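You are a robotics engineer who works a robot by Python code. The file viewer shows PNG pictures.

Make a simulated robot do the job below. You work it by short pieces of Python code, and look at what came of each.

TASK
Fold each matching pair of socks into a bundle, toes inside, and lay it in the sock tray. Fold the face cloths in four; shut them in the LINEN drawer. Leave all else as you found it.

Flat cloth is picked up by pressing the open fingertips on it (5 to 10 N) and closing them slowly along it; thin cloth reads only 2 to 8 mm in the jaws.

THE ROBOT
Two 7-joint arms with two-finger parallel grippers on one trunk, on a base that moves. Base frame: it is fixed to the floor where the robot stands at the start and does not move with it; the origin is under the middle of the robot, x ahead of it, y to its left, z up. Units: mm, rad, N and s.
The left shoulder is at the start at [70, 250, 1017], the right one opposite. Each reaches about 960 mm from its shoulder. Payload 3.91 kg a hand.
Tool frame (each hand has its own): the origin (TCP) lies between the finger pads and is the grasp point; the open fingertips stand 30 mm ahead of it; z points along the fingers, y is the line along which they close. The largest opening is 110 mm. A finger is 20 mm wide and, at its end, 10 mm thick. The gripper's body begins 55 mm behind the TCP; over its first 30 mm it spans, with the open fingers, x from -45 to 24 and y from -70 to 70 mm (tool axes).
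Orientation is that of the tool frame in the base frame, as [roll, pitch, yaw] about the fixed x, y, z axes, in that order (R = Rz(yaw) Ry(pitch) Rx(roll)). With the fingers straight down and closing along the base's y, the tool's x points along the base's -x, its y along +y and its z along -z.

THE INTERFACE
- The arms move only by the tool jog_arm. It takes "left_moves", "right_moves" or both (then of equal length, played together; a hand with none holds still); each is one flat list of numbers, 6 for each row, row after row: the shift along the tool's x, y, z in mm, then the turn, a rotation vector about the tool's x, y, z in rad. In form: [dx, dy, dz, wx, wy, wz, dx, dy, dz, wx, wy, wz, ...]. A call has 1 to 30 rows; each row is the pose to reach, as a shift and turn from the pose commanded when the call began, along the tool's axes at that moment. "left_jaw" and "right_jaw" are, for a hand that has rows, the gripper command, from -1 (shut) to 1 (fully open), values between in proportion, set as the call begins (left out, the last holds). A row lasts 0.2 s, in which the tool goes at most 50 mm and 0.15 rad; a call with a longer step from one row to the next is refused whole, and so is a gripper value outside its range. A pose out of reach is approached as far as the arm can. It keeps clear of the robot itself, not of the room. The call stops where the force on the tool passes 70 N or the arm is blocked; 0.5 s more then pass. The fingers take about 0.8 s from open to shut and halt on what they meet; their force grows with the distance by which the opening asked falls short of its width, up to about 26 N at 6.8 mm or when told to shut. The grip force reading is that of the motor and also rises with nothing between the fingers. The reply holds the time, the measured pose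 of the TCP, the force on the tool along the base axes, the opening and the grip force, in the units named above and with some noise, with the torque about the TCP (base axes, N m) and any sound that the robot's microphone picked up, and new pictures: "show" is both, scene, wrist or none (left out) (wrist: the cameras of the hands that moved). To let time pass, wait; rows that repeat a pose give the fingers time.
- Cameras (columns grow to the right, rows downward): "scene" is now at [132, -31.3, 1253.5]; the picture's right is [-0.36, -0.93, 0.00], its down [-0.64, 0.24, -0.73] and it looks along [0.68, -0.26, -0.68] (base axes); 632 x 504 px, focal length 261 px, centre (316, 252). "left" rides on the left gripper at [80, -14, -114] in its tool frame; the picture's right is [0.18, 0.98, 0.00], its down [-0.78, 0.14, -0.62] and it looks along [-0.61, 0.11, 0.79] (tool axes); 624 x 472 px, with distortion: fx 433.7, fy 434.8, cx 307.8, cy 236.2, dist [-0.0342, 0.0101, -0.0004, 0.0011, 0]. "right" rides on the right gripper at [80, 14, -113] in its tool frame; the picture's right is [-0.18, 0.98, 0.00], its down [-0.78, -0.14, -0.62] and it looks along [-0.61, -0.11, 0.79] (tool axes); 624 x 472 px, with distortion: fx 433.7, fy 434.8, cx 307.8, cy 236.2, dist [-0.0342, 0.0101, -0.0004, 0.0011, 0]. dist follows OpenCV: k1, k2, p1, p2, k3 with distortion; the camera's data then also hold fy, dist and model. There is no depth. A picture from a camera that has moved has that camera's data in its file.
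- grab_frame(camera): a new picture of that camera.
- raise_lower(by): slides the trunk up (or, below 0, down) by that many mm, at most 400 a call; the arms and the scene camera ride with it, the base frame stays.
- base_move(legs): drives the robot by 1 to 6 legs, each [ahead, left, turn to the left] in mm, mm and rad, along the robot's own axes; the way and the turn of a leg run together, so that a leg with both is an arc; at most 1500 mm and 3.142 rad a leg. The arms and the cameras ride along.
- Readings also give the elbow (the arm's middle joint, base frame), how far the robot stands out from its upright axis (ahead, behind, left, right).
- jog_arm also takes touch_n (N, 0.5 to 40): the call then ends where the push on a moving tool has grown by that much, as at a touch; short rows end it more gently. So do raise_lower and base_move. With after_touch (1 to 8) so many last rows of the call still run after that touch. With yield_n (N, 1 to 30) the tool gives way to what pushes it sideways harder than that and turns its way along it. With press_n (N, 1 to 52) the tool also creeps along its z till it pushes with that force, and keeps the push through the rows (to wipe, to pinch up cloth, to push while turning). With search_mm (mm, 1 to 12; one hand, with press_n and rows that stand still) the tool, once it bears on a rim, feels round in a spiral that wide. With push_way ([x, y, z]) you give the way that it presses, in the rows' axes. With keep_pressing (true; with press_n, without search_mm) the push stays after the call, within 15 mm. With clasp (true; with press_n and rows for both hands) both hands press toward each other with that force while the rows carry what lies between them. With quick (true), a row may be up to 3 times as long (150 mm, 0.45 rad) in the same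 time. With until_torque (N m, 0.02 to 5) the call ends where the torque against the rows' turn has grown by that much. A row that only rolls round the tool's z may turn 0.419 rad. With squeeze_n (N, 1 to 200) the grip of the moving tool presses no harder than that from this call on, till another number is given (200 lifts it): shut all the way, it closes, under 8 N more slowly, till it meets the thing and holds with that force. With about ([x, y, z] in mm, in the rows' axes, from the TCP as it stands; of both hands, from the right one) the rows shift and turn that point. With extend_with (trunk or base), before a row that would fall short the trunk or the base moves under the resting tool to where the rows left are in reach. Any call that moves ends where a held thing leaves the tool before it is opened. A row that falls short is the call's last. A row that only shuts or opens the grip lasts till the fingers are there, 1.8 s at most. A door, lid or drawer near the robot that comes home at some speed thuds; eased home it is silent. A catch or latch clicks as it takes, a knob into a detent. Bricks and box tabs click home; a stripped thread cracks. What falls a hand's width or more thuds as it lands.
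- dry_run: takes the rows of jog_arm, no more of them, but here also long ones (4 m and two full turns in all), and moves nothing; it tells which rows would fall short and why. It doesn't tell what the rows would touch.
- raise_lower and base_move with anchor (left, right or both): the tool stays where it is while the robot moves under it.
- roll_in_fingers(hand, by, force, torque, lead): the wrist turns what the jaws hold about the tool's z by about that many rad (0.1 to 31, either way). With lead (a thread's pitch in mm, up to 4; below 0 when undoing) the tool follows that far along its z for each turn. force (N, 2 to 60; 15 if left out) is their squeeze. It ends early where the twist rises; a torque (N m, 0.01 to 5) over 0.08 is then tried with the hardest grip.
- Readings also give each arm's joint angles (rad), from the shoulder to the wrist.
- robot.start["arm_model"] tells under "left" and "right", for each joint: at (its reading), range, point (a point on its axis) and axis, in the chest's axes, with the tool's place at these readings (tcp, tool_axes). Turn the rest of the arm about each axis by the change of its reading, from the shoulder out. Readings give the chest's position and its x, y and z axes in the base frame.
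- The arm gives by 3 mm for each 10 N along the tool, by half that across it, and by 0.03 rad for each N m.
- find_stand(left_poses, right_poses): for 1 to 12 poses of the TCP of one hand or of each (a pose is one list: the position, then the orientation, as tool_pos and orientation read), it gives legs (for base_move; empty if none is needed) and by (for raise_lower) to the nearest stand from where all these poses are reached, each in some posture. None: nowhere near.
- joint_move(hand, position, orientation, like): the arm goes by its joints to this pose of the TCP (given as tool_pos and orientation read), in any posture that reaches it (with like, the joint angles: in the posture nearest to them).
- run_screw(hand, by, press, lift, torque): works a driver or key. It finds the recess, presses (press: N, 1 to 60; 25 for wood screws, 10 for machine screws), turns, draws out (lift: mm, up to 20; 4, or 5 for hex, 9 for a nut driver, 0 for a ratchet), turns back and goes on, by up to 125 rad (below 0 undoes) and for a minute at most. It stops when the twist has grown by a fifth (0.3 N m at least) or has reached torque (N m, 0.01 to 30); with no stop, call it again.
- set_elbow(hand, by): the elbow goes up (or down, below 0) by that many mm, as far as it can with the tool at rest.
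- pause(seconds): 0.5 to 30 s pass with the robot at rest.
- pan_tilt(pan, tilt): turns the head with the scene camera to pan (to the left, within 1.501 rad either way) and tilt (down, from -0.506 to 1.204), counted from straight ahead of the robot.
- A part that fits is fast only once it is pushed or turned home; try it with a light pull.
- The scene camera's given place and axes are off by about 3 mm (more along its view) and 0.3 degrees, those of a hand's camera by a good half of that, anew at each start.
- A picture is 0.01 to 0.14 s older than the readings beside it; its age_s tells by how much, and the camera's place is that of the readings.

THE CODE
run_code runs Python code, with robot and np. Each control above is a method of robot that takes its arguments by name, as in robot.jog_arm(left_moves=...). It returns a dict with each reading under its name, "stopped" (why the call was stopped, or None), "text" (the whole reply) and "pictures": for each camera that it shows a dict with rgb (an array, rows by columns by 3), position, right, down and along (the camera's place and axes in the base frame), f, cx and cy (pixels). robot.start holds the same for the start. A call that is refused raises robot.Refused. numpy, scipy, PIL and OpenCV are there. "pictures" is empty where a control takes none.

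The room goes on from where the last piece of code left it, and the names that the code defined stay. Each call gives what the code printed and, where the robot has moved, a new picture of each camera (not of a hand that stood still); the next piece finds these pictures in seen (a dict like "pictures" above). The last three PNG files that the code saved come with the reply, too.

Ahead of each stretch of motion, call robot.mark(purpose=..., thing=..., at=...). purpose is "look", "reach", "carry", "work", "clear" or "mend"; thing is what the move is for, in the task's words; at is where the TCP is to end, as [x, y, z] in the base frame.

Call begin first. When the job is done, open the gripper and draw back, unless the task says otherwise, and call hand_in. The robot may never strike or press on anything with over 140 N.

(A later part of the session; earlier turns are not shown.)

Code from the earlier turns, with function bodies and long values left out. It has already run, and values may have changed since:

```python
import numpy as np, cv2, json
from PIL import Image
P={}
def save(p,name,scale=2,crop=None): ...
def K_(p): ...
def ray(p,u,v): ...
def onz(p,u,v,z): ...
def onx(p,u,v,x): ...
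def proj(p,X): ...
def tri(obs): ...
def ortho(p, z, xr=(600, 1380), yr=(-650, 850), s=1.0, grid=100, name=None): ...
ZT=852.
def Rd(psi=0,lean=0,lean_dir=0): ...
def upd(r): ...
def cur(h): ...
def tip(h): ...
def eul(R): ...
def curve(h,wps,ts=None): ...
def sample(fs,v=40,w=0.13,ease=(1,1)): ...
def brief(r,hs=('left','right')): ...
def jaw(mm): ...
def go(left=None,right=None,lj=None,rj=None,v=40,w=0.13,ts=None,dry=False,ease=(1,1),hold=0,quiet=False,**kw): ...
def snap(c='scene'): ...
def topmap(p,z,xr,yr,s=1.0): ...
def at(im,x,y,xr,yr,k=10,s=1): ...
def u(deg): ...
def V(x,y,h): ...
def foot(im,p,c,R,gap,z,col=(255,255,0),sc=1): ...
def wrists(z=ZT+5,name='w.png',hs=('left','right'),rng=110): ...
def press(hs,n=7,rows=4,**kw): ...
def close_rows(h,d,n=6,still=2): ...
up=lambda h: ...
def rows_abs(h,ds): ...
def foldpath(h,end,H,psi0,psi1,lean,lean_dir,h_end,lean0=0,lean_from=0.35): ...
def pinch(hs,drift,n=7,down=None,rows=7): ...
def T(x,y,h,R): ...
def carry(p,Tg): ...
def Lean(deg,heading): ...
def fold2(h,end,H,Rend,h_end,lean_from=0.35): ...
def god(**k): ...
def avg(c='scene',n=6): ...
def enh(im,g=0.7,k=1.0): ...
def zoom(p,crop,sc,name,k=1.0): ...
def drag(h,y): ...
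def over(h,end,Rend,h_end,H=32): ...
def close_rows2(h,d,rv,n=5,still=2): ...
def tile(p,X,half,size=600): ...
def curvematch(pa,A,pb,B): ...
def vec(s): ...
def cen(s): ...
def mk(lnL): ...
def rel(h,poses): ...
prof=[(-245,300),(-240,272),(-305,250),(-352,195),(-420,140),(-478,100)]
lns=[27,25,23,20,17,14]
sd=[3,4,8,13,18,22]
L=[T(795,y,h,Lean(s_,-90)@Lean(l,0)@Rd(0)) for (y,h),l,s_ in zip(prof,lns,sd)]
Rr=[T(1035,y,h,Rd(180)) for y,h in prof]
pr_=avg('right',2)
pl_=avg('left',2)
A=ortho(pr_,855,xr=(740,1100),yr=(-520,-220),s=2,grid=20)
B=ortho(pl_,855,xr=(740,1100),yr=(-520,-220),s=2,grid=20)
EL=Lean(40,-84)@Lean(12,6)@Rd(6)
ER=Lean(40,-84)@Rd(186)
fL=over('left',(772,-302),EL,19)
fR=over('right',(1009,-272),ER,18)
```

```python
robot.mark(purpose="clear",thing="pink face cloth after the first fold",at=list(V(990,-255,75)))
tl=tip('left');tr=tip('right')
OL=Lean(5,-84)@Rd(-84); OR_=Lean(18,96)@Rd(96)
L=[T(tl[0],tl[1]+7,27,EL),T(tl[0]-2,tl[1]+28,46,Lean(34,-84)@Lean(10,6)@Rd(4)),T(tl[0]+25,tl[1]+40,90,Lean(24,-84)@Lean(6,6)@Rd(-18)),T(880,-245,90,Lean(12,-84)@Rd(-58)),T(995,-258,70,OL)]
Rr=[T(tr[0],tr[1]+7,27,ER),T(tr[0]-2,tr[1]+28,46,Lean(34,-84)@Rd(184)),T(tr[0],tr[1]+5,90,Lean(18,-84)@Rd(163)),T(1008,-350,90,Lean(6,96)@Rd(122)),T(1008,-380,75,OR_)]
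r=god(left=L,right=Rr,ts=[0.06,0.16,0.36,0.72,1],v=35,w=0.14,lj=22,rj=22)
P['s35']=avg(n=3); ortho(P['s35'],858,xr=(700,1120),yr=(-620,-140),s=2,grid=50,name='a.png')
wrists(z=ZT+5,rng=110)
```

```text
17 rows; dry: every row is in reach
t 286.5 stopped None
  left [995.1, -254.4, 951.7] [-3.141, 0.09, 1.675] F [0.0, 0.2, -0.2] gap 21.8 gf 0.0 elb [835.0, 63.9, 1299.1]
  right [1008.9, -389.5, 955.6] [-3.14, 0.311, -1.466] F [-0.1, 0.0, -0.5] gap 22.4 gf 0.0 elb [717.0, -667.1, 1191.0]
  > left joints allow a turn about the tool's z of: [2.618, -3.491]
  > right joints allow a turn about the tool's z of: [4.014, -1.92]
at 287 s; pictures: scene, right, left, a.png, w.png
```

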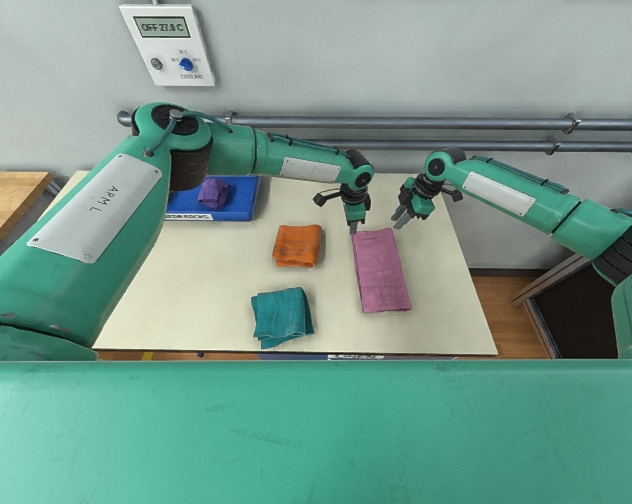

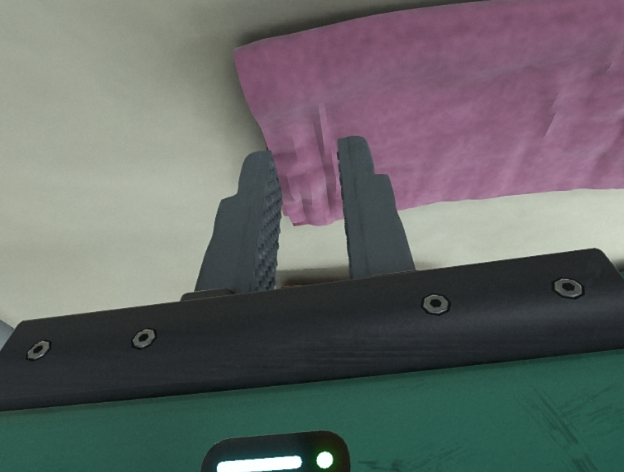

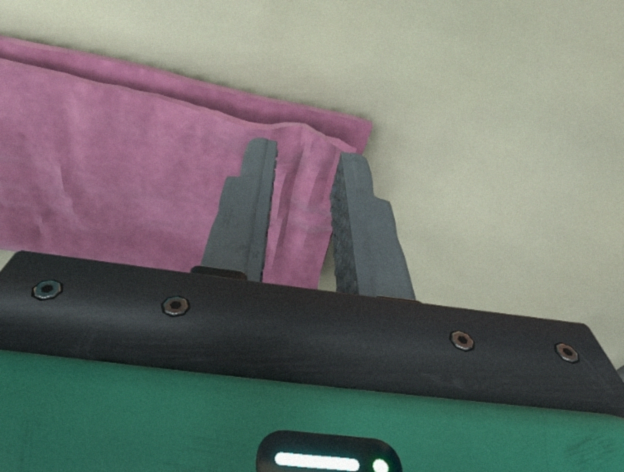

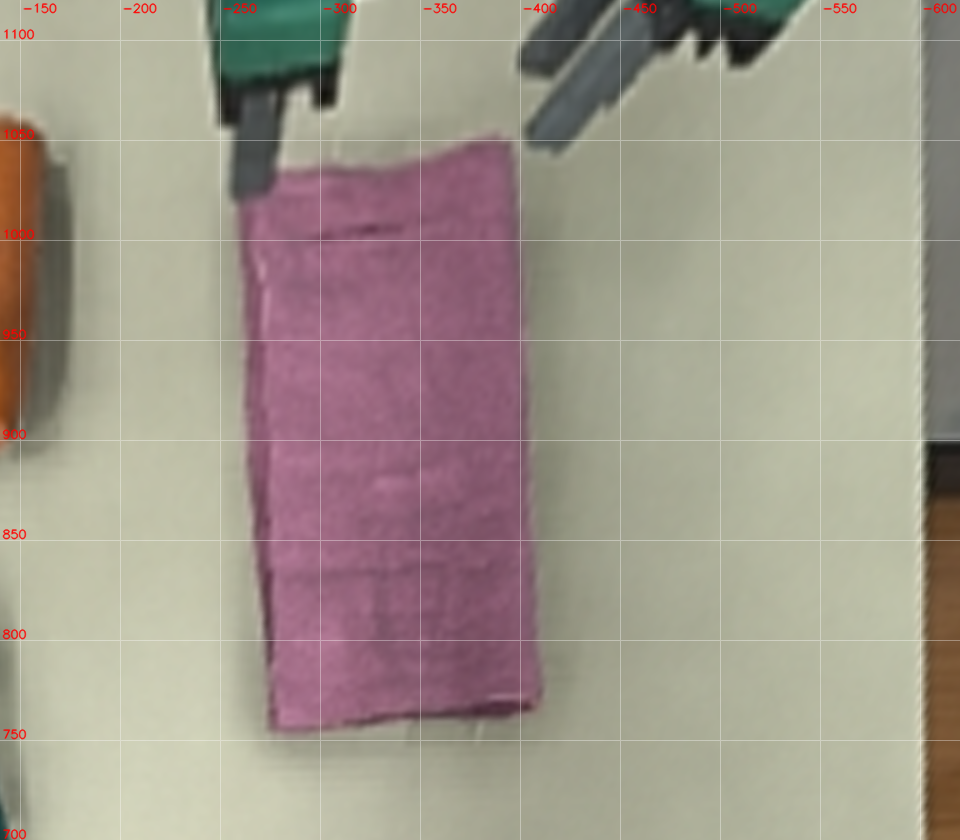

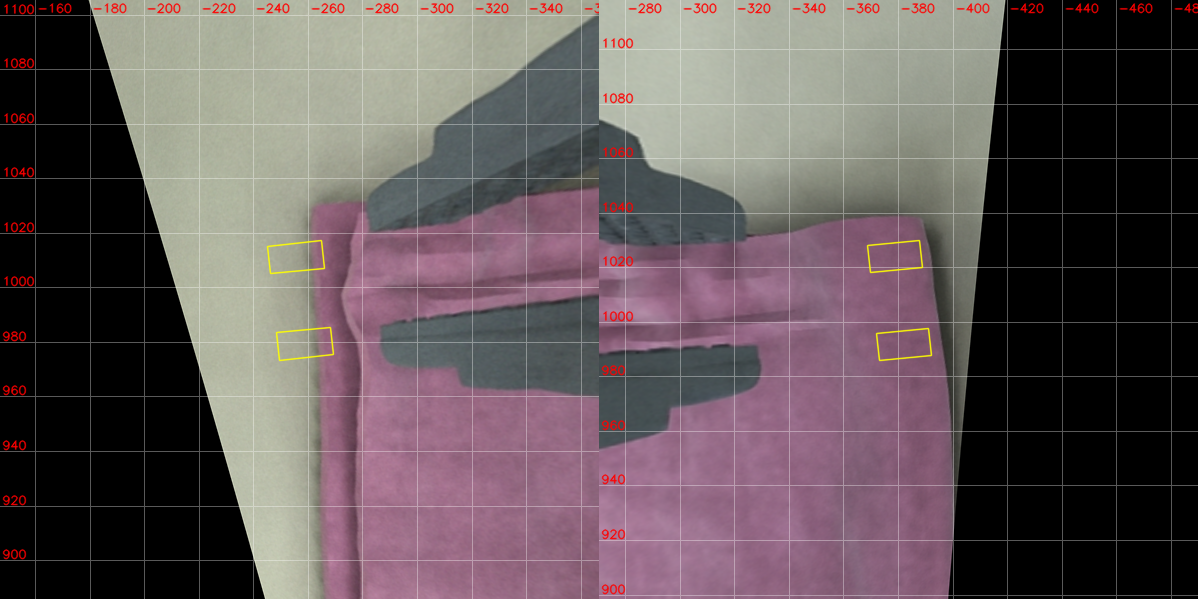

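```python
OL=Lean(7,-86)@Rd(-86); OR_=Lean(18,94)@Rd(94)
robot.mark(purpose="reach",thing="pink face cloth (far corners, both layers)",at=list(V(999,-279,5)))
r=god(left=[T(998,-274,40,OL),T(999,-279,20,OL)],right=[T(1006,-376,48,OR_),T(1006,-374,30,OR_)],ts=[0.6,1],v=25,lj=44,rj=44)
wrists(z=ZT+5,rng=75); print(tip('left'),tip('right'))
```

```text
5 rows; dry: every row is in reach
t 287.9 stopped None
  left [999.0, -275.7, 901.8] [3.142, 0.124, 1.642] F [0.0, 0.1, -0.3] gap 43.8 gf 0.0 elb [828.0, 38.1, 1257.9]
  right [1006.7, -382.9, 910.8] [3.142, 0.314, -1.497] F [0.0, -0.5, -0.1] gap 44.5 gf 0.0 elb [716.2, -658.0, 1169.0]
  > left joints allow a turn about the tool's z of: [2.443, -3.491]
  > right joints allow a turn about the tool's z of: [4.014, -1.92]
[ 999.3 -279.4  872. ] [1006.  -373.7  882.3]
at 288 s; pictures: scene, right, left, w.png
```

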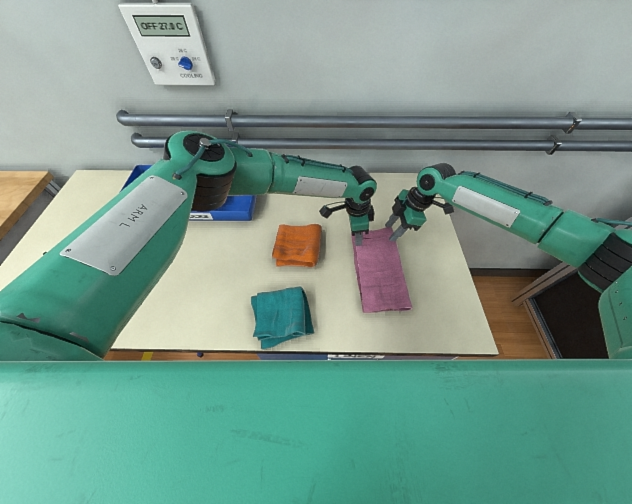

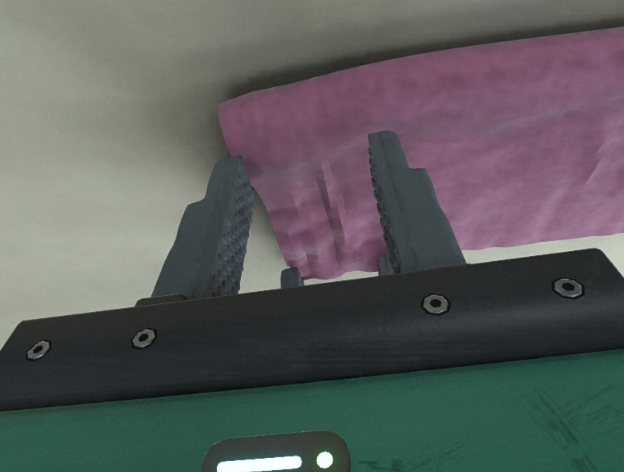

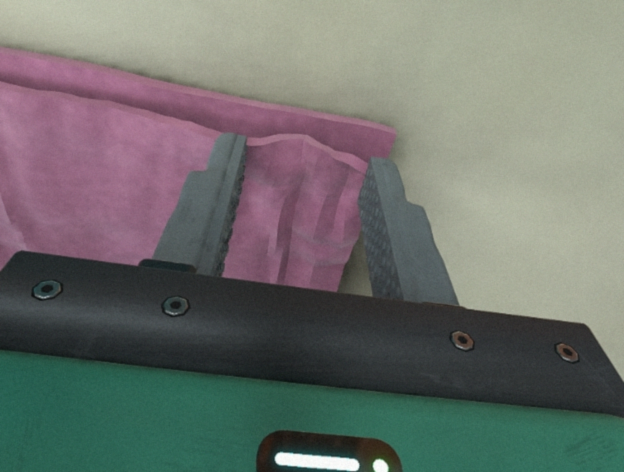

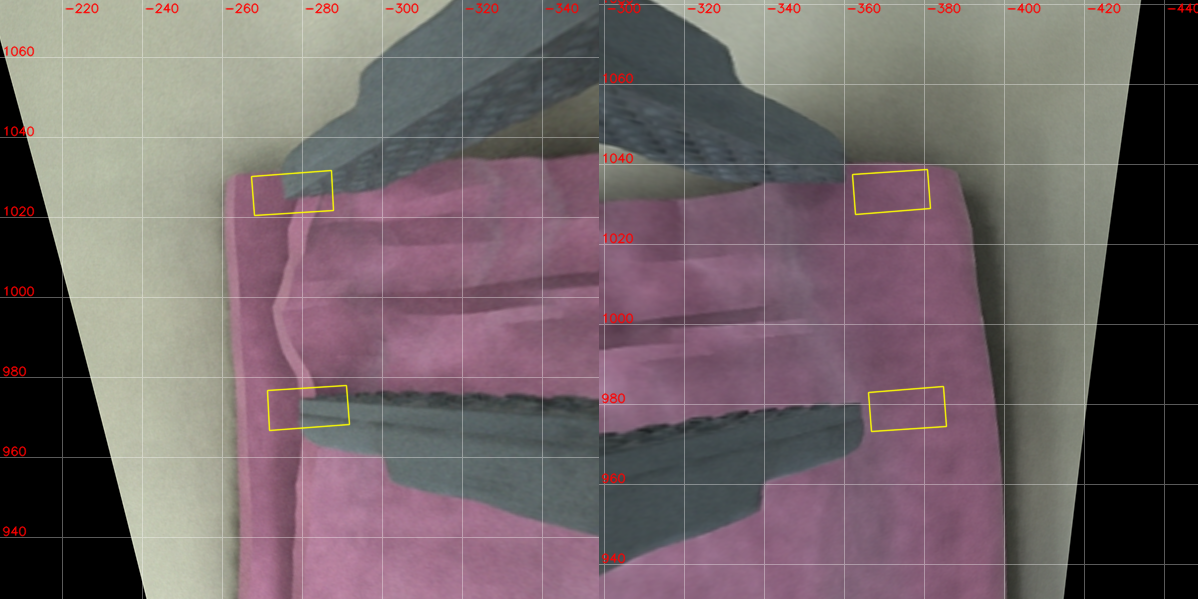

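```python
r=pinch(('left','right'),{'left':-17*u(4),'right':-17*u(4)},n=8,down={'left':[-1,2.5,-10],'right':[-1,-2,-18]},rows=7)
print(tip('left'),tip('right'))
zoom(avg('left',3),(180,60,460,280),3.5,'a.png')
p=avg(n=3); ortho(p,858,xr=(700,1120),yr=(-620,-140),s=1.6,grid=50,name='b.png')
```

```text
t 289.7 stopped None
  left [997.9, -274.4, 889.3] [3.14, 0.126, 1.644] F [-0.4, 1.0, 9.2] gap 43.8 gf 0.1 elb [826.0, 36.0, 1247.1]
  right [1004.8, -380.9, 886.7] [-3.14, 0.318, -1.496] F [-0.9, -0.5, 7.7] gap 44.2 gf 0.3 elb [715.1, -650.8, 1157.0]
  > left_mean force: [0.57, -0.11, 8.96]
  > right_mean force: [-1.15, -0.62, 7.06]
  > left joints allow a turn about the tool's z of: [2.443, -3.491]
  > right joints allow a turn about the tool's z of: [4.014, -1.92]
t 291.6 stopped None
  left [981.0, -276.0, 890.4] [3.132, 0.129, 1.646] F [1.6, -1.3, 8.1] gap 8.3 gf 19.4 elb [828.0, 44.0, 1252.8]
  right [988.9, -381.6, 886.8] [-3.133, 0.318, -1.501] F [2.1, 0.0, 8.4] gap 8.3 gf 17.8 elb [705.1, -661.8, 1157.1]
  > left_mean force: [1.47, -1.14, 8.27]
  > right_mean force: [1.91, 0.33, 8.16]
  > left joints allow a turn about the tool's z of: [2.618, -3.491]
  > right joints allow a turn about the tool's z of: [4.014, -1.92]
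[ 981.6 -279.8  860.7] [ 988.5 -372.2  858.3]
at 292 s; pictures: scene, right, left, a.png, b.png
```

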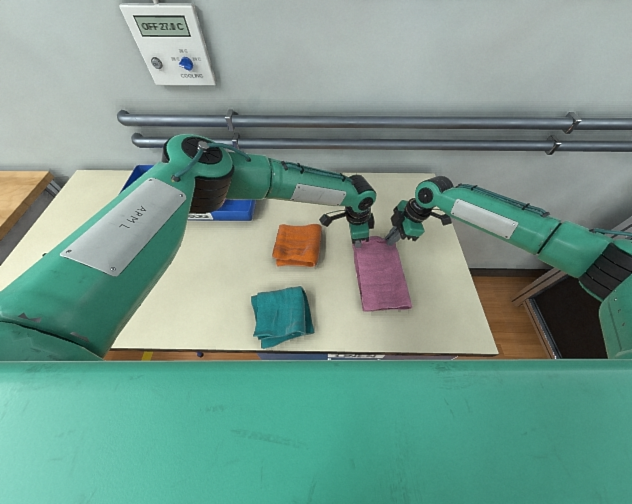

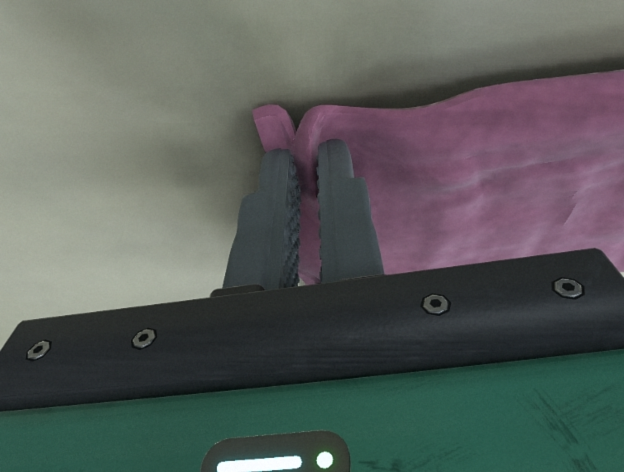

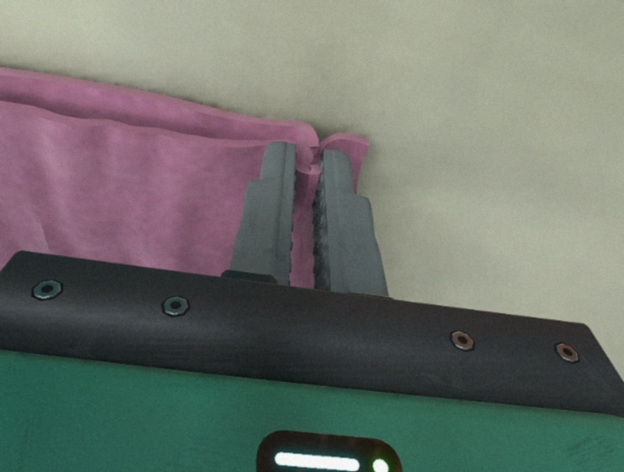

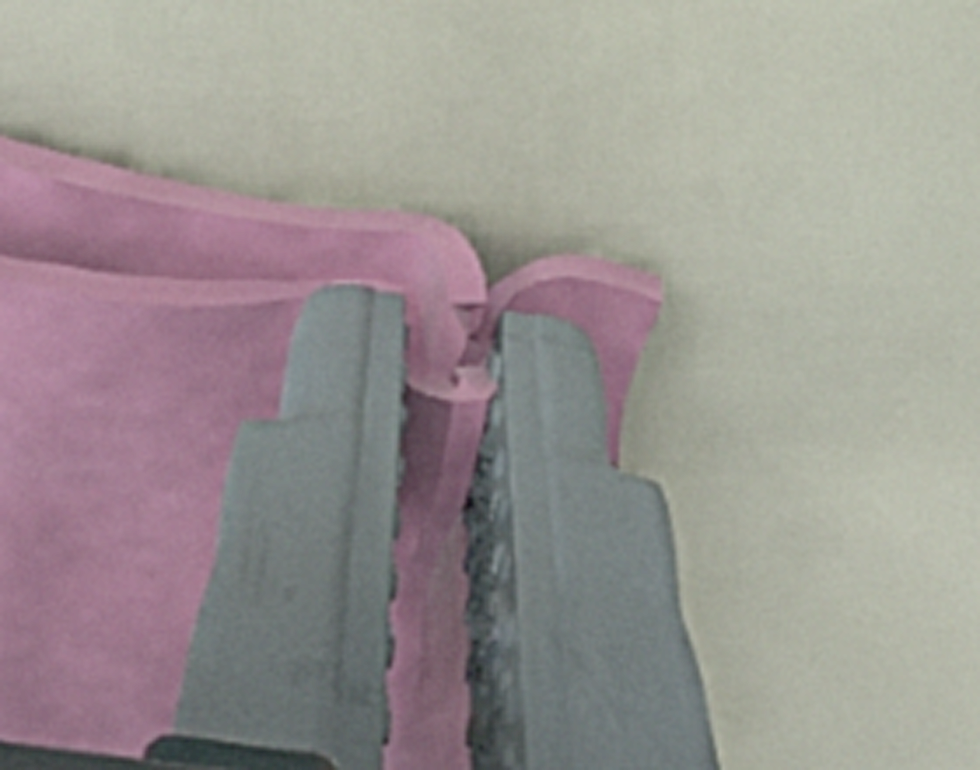

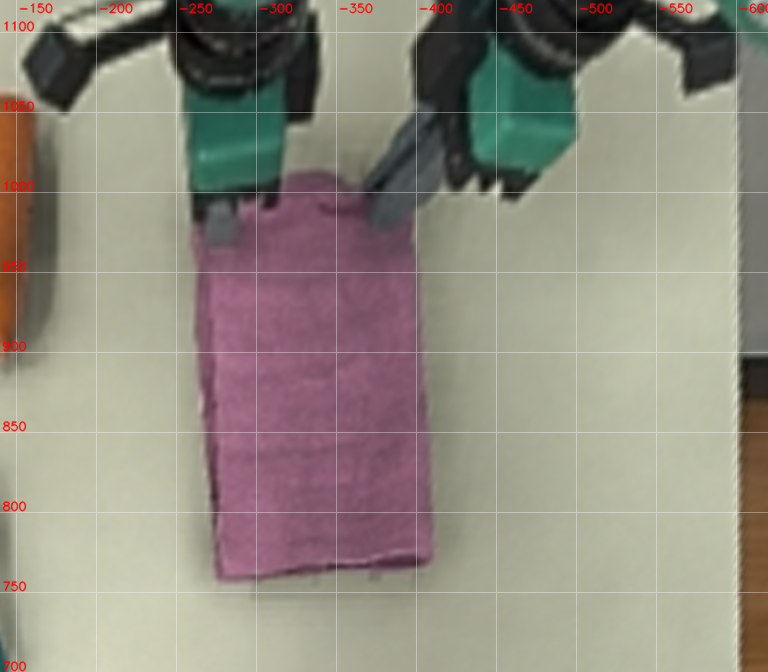

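```python
for ln in (40,34):
    EL=Lean(ln,4)@OL; ER=Lean(ln,4)@OR_
    fL=fold2('left',(813,-293),70,EL,26); fR=fold2('right',(822,-385),70,ER,30)
    d=go(left=fL,right=fR,v=20,dry=True)
    if 'every row' in d['text']: break
robot.mark(purpose="work",thing="pink face cloth: second fold",at=list(fL(1)[0]))
r=god(left=fL,right=fR,v=20,lj=0,rj=0,squeeze_n=200)
P['s36']=avg(n=3); ortho(P['s36'],860,xr=(700,1120),yr=(-620,-140),s=1.6,grid=50,name='a.png')
```

```text
16 rows; dry: every row is in reach
16 rows; dry: every row is in reach
t 295.3 stopped None
  left [793.6, -288.7, 898.6] [2.445, 0.094, 1.557] F [0.7, -1.7, 2.4] gap 7.7 gf 16.9 elb [816.2, 22.0, 1215.8]
  right [803.9, -395.6, 901.3] [-2.427, 0.241, -1.295] F [-0.5, 1.0, 2.7] gap 6.7 gf 13.7 elb [533.0, -768.0, 1178.0]
  > left joints allow a turn about the tool's z of: [4.014, -3.491]
  > right joints allow a turn about the tool's z of: [5.061, -3.491]
at 295 s; pictures: scene, right, left, a.png
```

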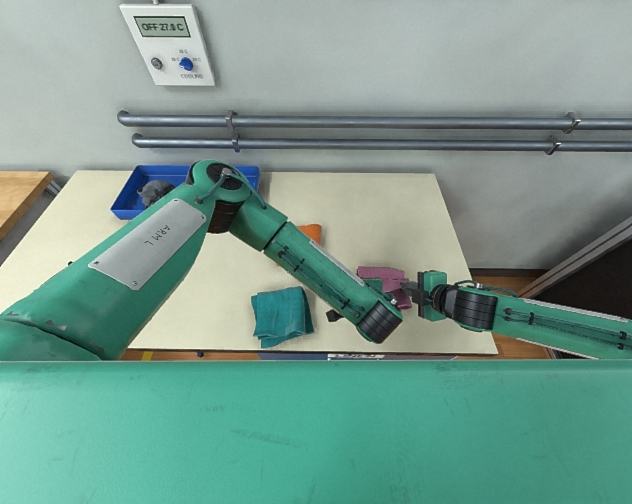

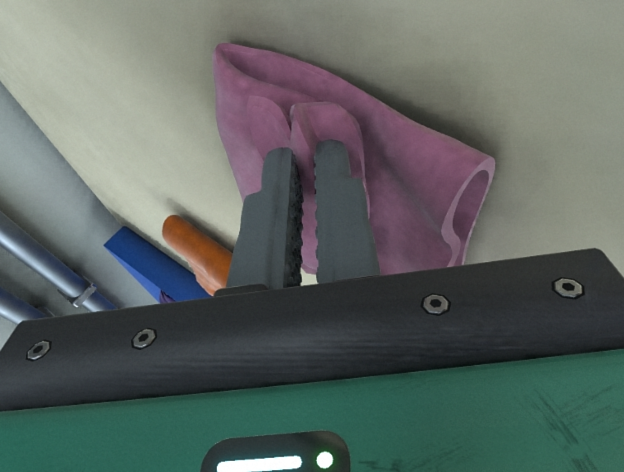

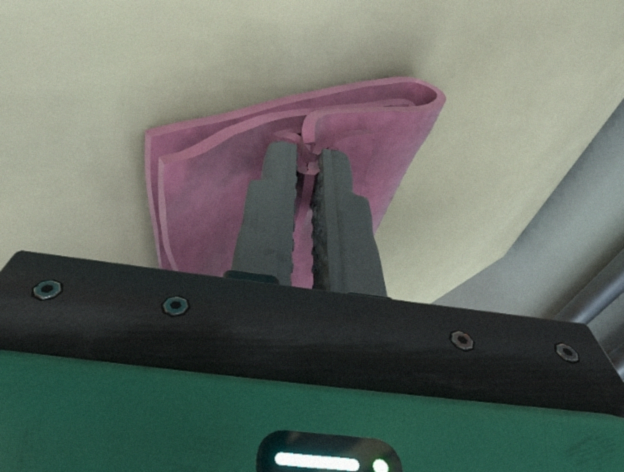

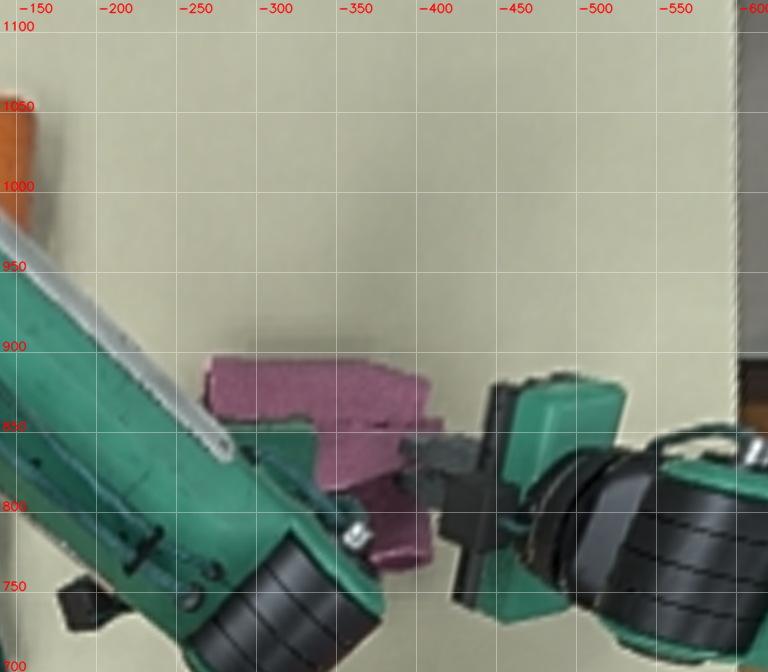

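```python
robot.mark(purpose="clear",thing="pink face cloth after the second fold",at=list(V(780,100,150)))
tl=tip('left');tr=tip('right')
L=[T(tl[0]-8,tl[1],34,EL),T(tl[0]-38,tl[1]-2,46,Lean(37,4)@OL),T(tl[0]-50,tl[1]+10,95,Lean(26,4)@OL),(V(780,100,150),Rd(-80))]
Rr=[T(tr[0]-8,tr[1],38,ER),T(tr[0]-38,tr[1]-2,50,Lean(37,4)@OR_),T(tr[0]-50,tr[1]-12,98,Lean(26,4)@OR_),T(790,-510,140,Lean(15,4)@Rd(90))]
r=god(left=L,right=Rr,ts=[0.06,0.17,0.34,1],v=40,w=0.14,lj=32,rj=32)
P['s37']=avg(); ortho(P['s37'],868,xr=(620,1100),yr=(-480,80),s=2,grid=50,name='a.png')
```

```text
15 rows; dry: every row is in reach
t 299.5 stopped None
  left [779.5, 99.0, 1033.1] [-3.141, -0.002, 1.749] F [0.2, 0.0, 0.1] gap 31.7 gf 0.1 elb [651.0, 435.2, 1319.0]
  right [781.7, -510.6, 1020.4] [-2.878, 0.014, -1.567] F [0.1, -0.2, -0.4] gap 31.7 gf 0.0 elb [503.8, -797.8, 1278.9]
  > left joints allow a turn about the tool's z of: [2.793, -3.142]
  > right joints allow a turn about the tool's z of: [3.491, -2.443]
at 299 s; pictures: scene, right, left, a.png
```

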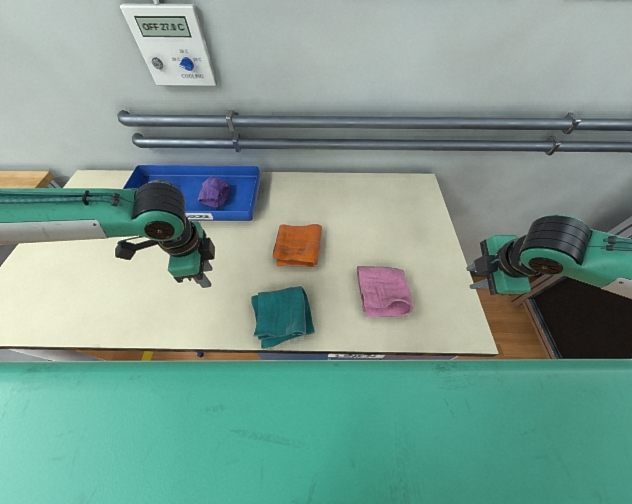

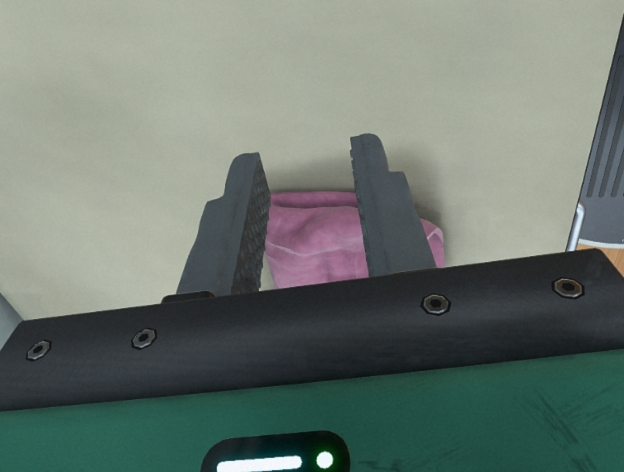

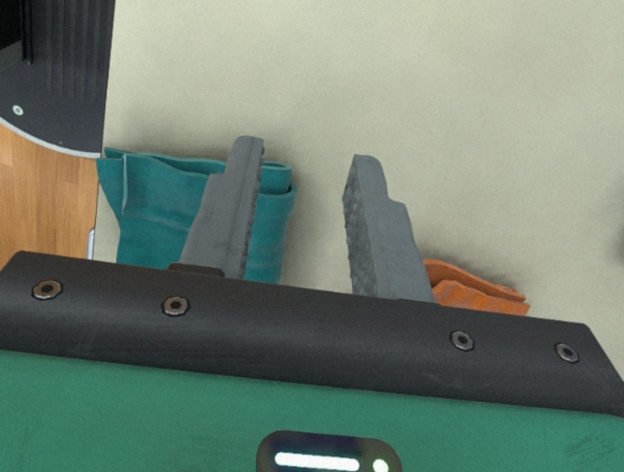

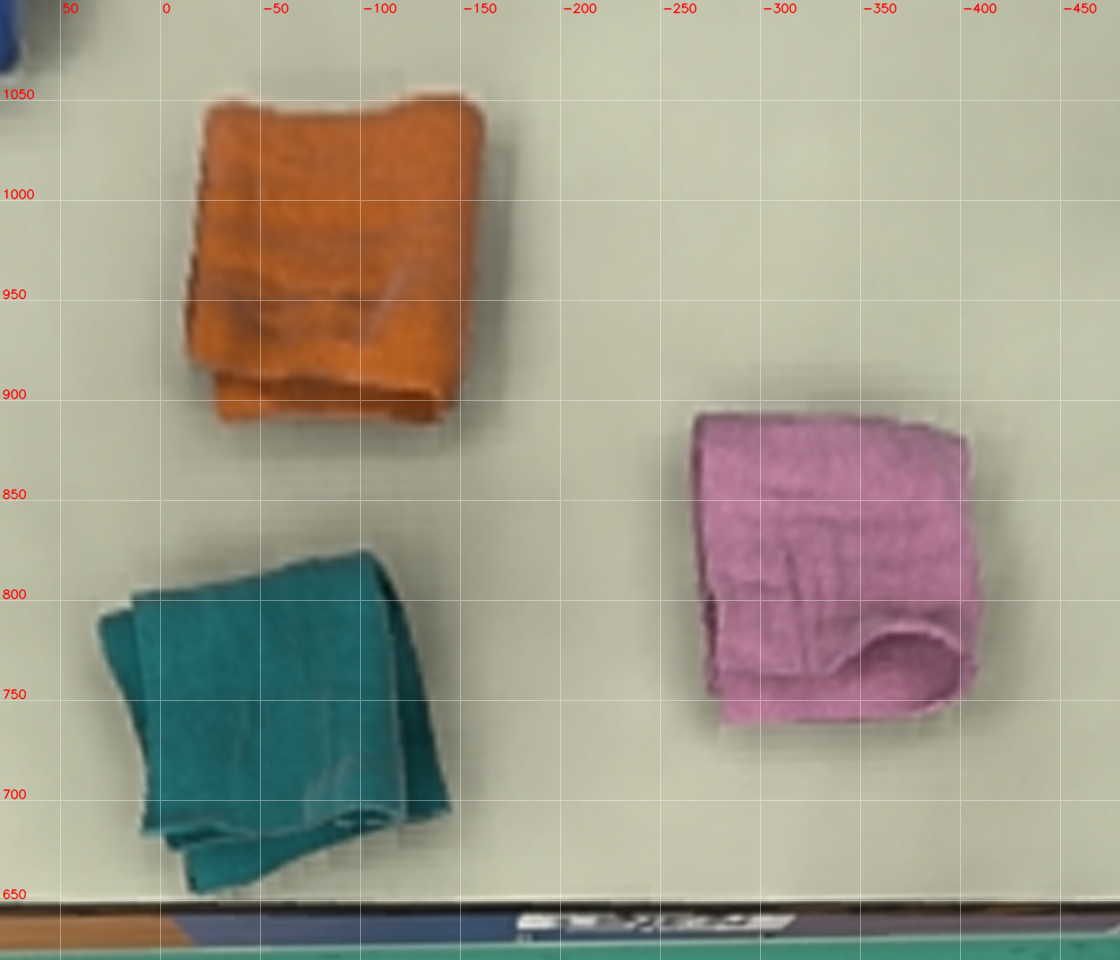

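```python
print('L bend',tri([(P['s0'],305.5,257.8),(P['s1'],505.5,356),(P['s2'],464,420.5)]))
print('R bend',tri([(P['s0'],351,246.5),(P['s1'],586.5,382.5),(P['s2'],521.5,444.5),(P['r0'],384,273)]))
print('L post',tri([(P['s0'],301,250.5),(P['s1'],505,345),(P['s2'],465,407)]))
print('R post',tri([(P['s0'],346,239.5),(P['s1'],583,369),(P['s2'],520,432)]))
HG=Lean(70,0)@Rd(90)
poses=[list(np.array([x,-243,762.])-0*HG[:,2])+eul(HG) for x in (605,480,340)]
print(robot.find_stand(right_poses=poses)['text'])
robot.mark(purpose="reach",thing="LINEN drawer",at=[605,-243,765])
r=upd(robot.base_move(legs=[[-172,118,-0.014]])); brief(r); print(r['robot x, y, heading'])
P['s38']=avg(); zoom(P['s38'],(230,250,500,380),4.5,'a.png')
```

```text
L bend (array([ 614.8, -186.7,  759.8]), [1.5, 2.5, 2.8])
R bend (array([ 616.5, -324.1,  758. ]), [0.5, 1.1, 2.2, 0.9])
L post (array([ 664.8, -193.1,  743.1]), [3.7, 2.0, 3.0])
R post (array([ 650.3, -326.1,  757.1]), [1.6, 0.4, 1.3])
legs: [[0.0, 75.0, 0.0]]
by: 0.0
t 301.7 stopped None
  left [610.3, 210.8, 1032.5] [-3.141, -0.002, 1.735] F [0.4, 0.2, -0.2] gap 31.7 gf 0.0 elb [486.1, 548.1, 1319.2]
  right [602.8, -399.3, 1020.9] [-2.878, 0.012, -1.581] F [-0.1, -0.4, -0.6] gap 31.7 gf 0.1 elb [319.9, -682.0, 1278.8]
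[197.3, -37.8, -0.003]
at 302 s; pictures: scene, right, left, a.png
```

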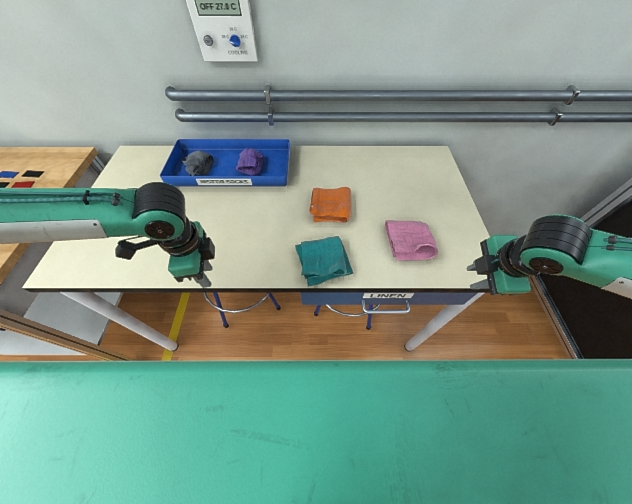

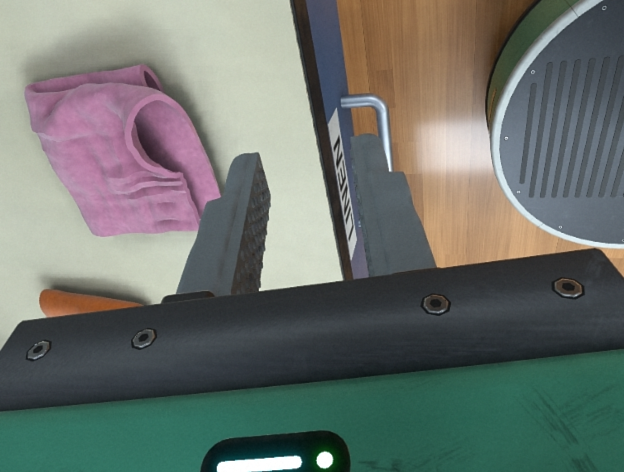

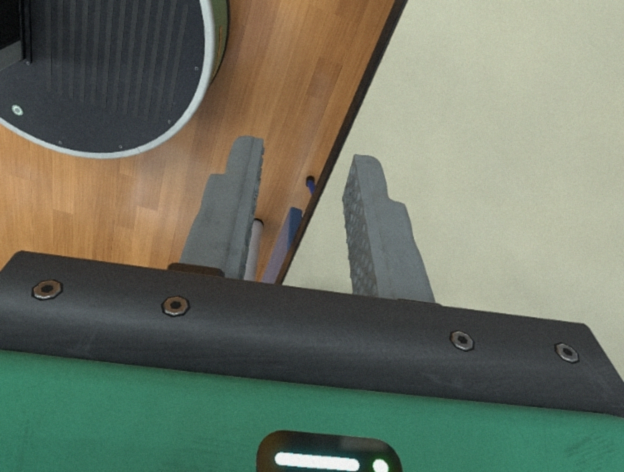

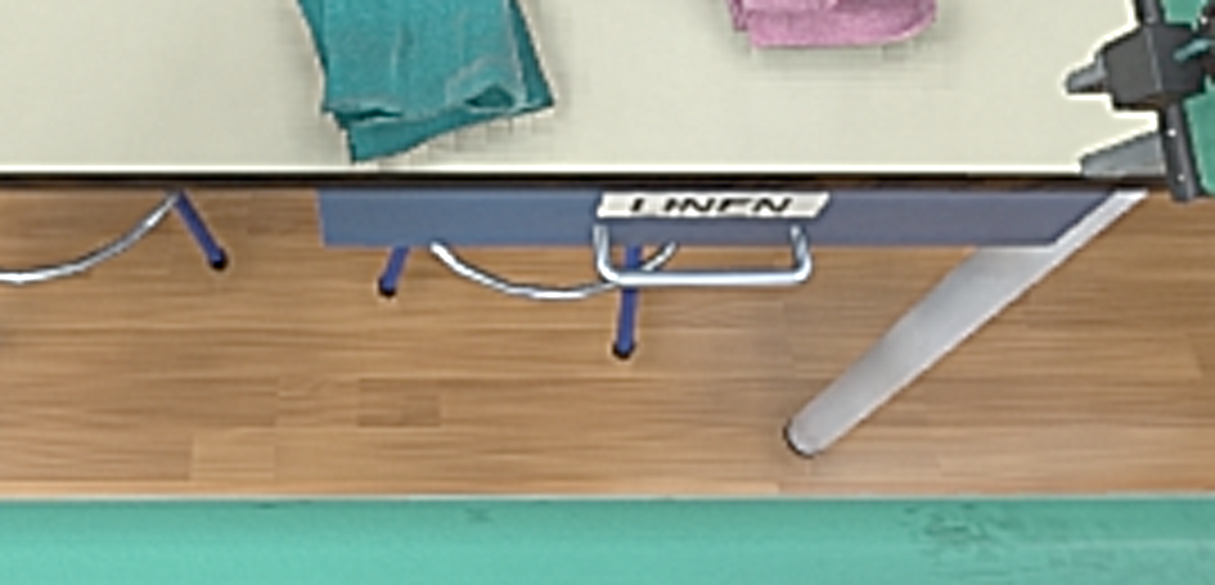

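```python
pr_=snap('right'); pl_=snap('left')
print('post R',tri([(pr_,342,102),(P['s38'],407.2,300.7),(P['s0'],346,239.5)]),'bar',onz(pr_,386,140,758),onz(P['s38'],386,311.8,758),onx(P['s0'],329,253.5,612))
print('column corner',onz(pl_,30,62,250))
B=np.array([613,-255,758.]); zt=HG[:,2]
wp=[((545,-340,930),Lean(42,0)@Rd(90)),(B-85*zt,HG),(B-50*zt,HG)]
d=go(right=wp+[(B-10*zt,HG),(B-10*zt-[270,0,0],HG)],dry=True)
robot.mark(purpose="reach",thing="LINEN drawer handle",at=list(B-10*zt))
if 'every row' in d['text']:
    r=go(right=wp,v=38,rj=42)
    p=snap('right'); im=p['rgb'].copy()
    cv2.polylines(im,[proj(p,[B+[0,y,0] for y in np.linspace(-60,60,9)]).round().astype(np.int32)],False,(255,0,0),1); save(im,'a.png',1.5)
```

```text
post R (array([ 655.4, -326.9,  753.9]), [2.0, 1.3, 1.6]) bar [ 619.8 -287.   758. ] [ 616.6 -253.9  758. ] [ 612.  -253.9  757.5]
column corner [ 137.6 -138.4  250. ]
20 rows; dry: every row is in reach
t 304.5 stopped None
  right [566.7, -254.9, 775.4] [-1.922, 0.0, -1.569] F [0.0, -0.2, -0.6] gap 41.6 gf 0.1 elb [329.1, -565.1, 1036.0]
  > right joints allow a turn about the tool's z of: [2.793, -3.84]
at 305 s; pictures: scene, right, a.png
```

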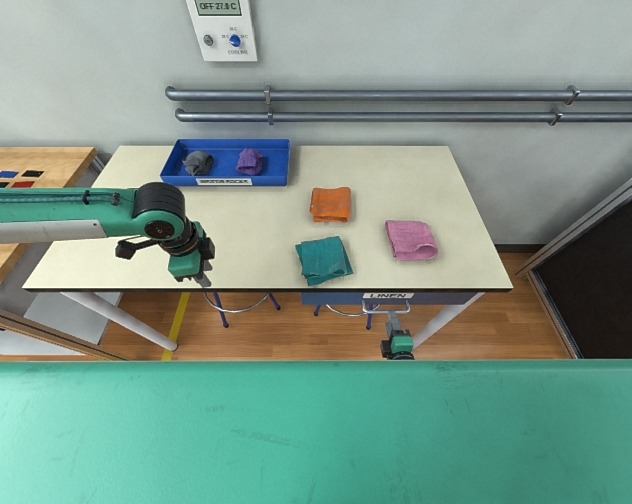

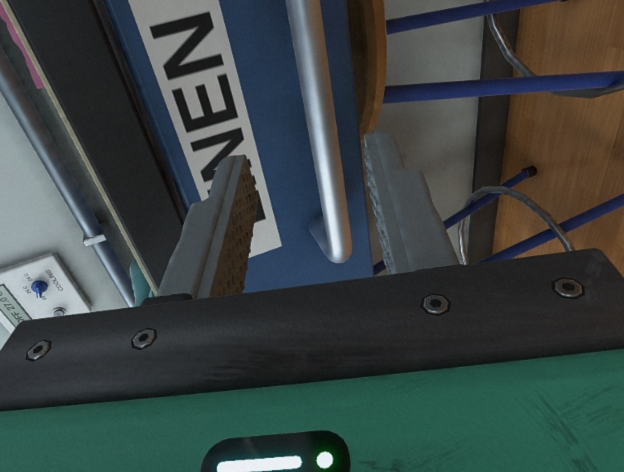

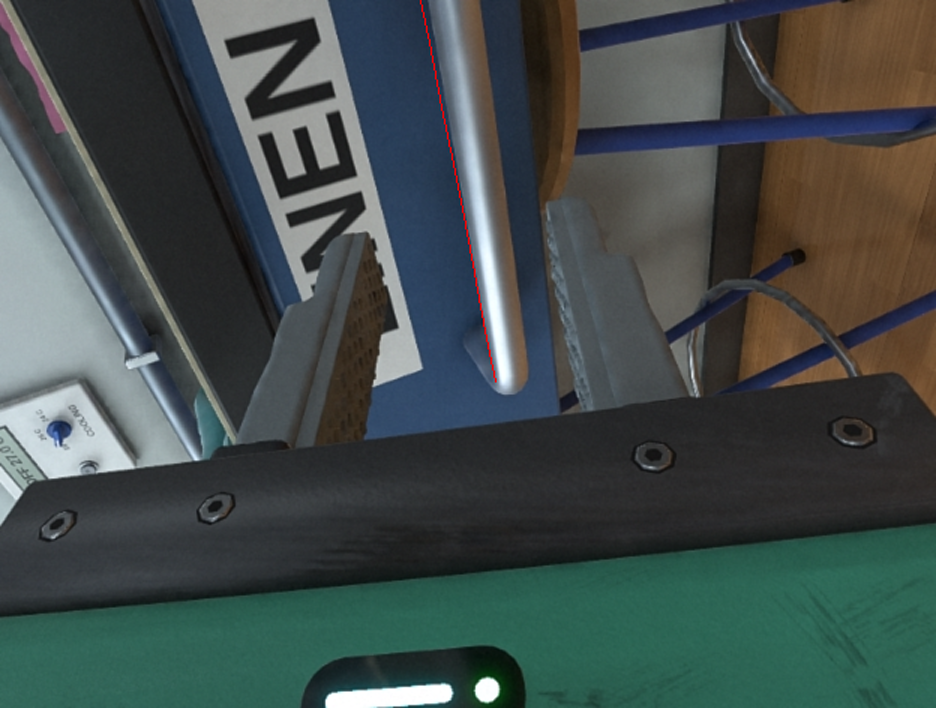

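```python
print(onx(p,316.5,100,617))
B=np.array([617,-255,750.5])
r=go(right=[(B-30*zt,HG),(B-10*zt,HG)],v=16)
r=upd(robot.jog_arm(right_moves=[0.]*6*4,right_jaw=-1,squeeze_n=200)); brief(r,('right',))
x0=cur('right')[0].copy()
robot.mark(purpose="work",thing="LINEN drawer: pull open",at=list(x0-[200,0,0]))
r=go(right=[(x0-[200,0,0],None)],v=16,yield_n=8)
P['s39']=avg(n=3); zoom(P['s39'],(270,230,530,380),4.5,'a.png')
```

```text
[ 617.  -270.2  750.2]
t 306.1 stopped None
  right [607.3, -254.5, 753.9] [-1.921, 0.0, -1.576] F [0.3, 0.1, -0.3] gap 41.6 gf 0.0 elb [349.0, -550.1, 1028.1]
  > right joints allow a turn about the tool's z of: [2.793, -3.84]
t 307.5 stopped None
  right [607.1, -254.2, 754.3] [-1.917, 0.004, -1.576] F [0.0, 0.7, -0.3] gap 11.8 gf 25.9 elb [348.0, -549.8, 1027.0]
  > left_mean force: [0.05, -0.15, -0.17]
  > right_mean force: [0.08, 0.18, -0.36]
  > right joints allow a turn about the tool's z of: [2.793, -3.84]
t 310.9 stopped None
  right [411.2, -254.1, 753.9] [-1.909, 0.007, -1.58] F [8.4, 2.5, -0.5] gap 11.8 gf 25.8 elb [252.0, -559.9, 1025.1]
  > right joints allow a turn about the tool's z of: [2.443, -3.84]
at 311 s; pictures: scene, right, a.png
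```

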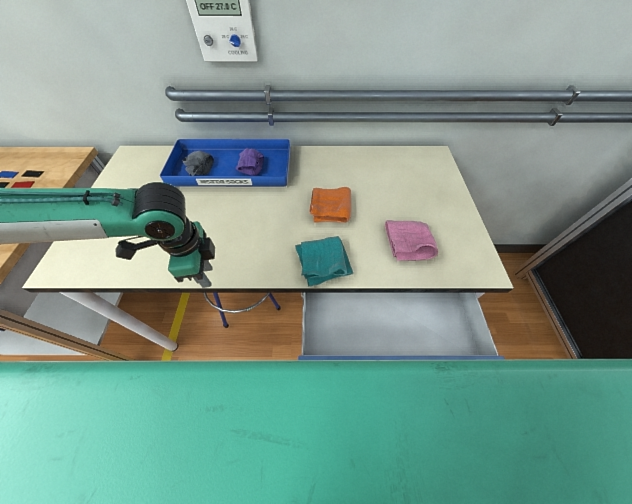

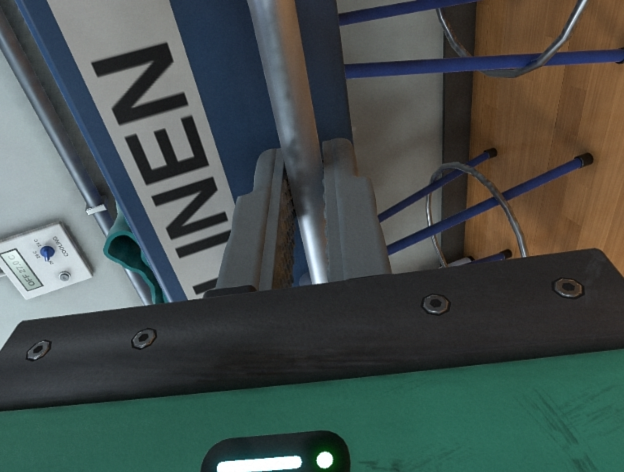

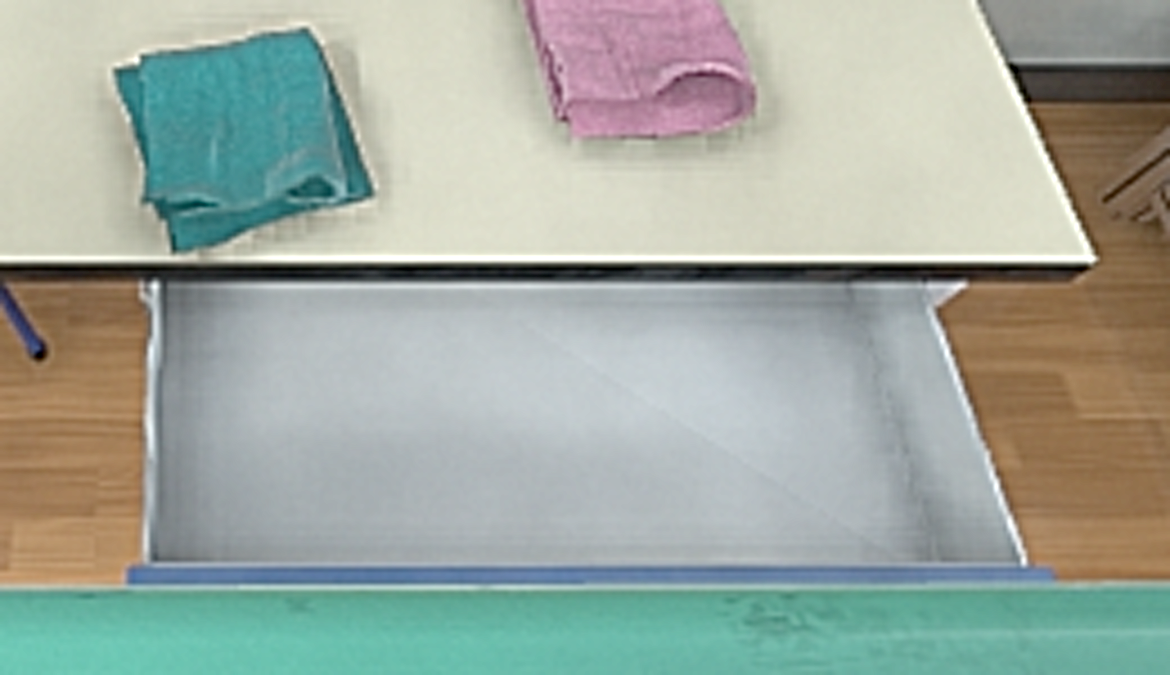

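```python
x1=cur('right')[0].copy()
robot.mark(purpose="work",thing="LINEN drawer: pull open",at=list(x1-[75,0,0]))
r=god(right=[(x1-[75,0,0],None)],v=10,yield_n=8,touch_n=10,ease=(0,1))
P['s39']=avg(n=3); zoom(P['s39'],(270,230,530,380),4.5,'a.png')
```

```text
10 rows; dry: every row is in reach
t 314.4 stopped None
  right [336.7, -254.2, 754.2] [-1.913, 0.007, -1.58] F [8.4, 3.3, -0.5] gap 11.8 gf 26.2 elb [217.0, -554.9, 1024.2]
  > right joints allow a turn about the tool's z of: [2.443, -3.491]
at 314 s; pictures: scene, right, a.png
```

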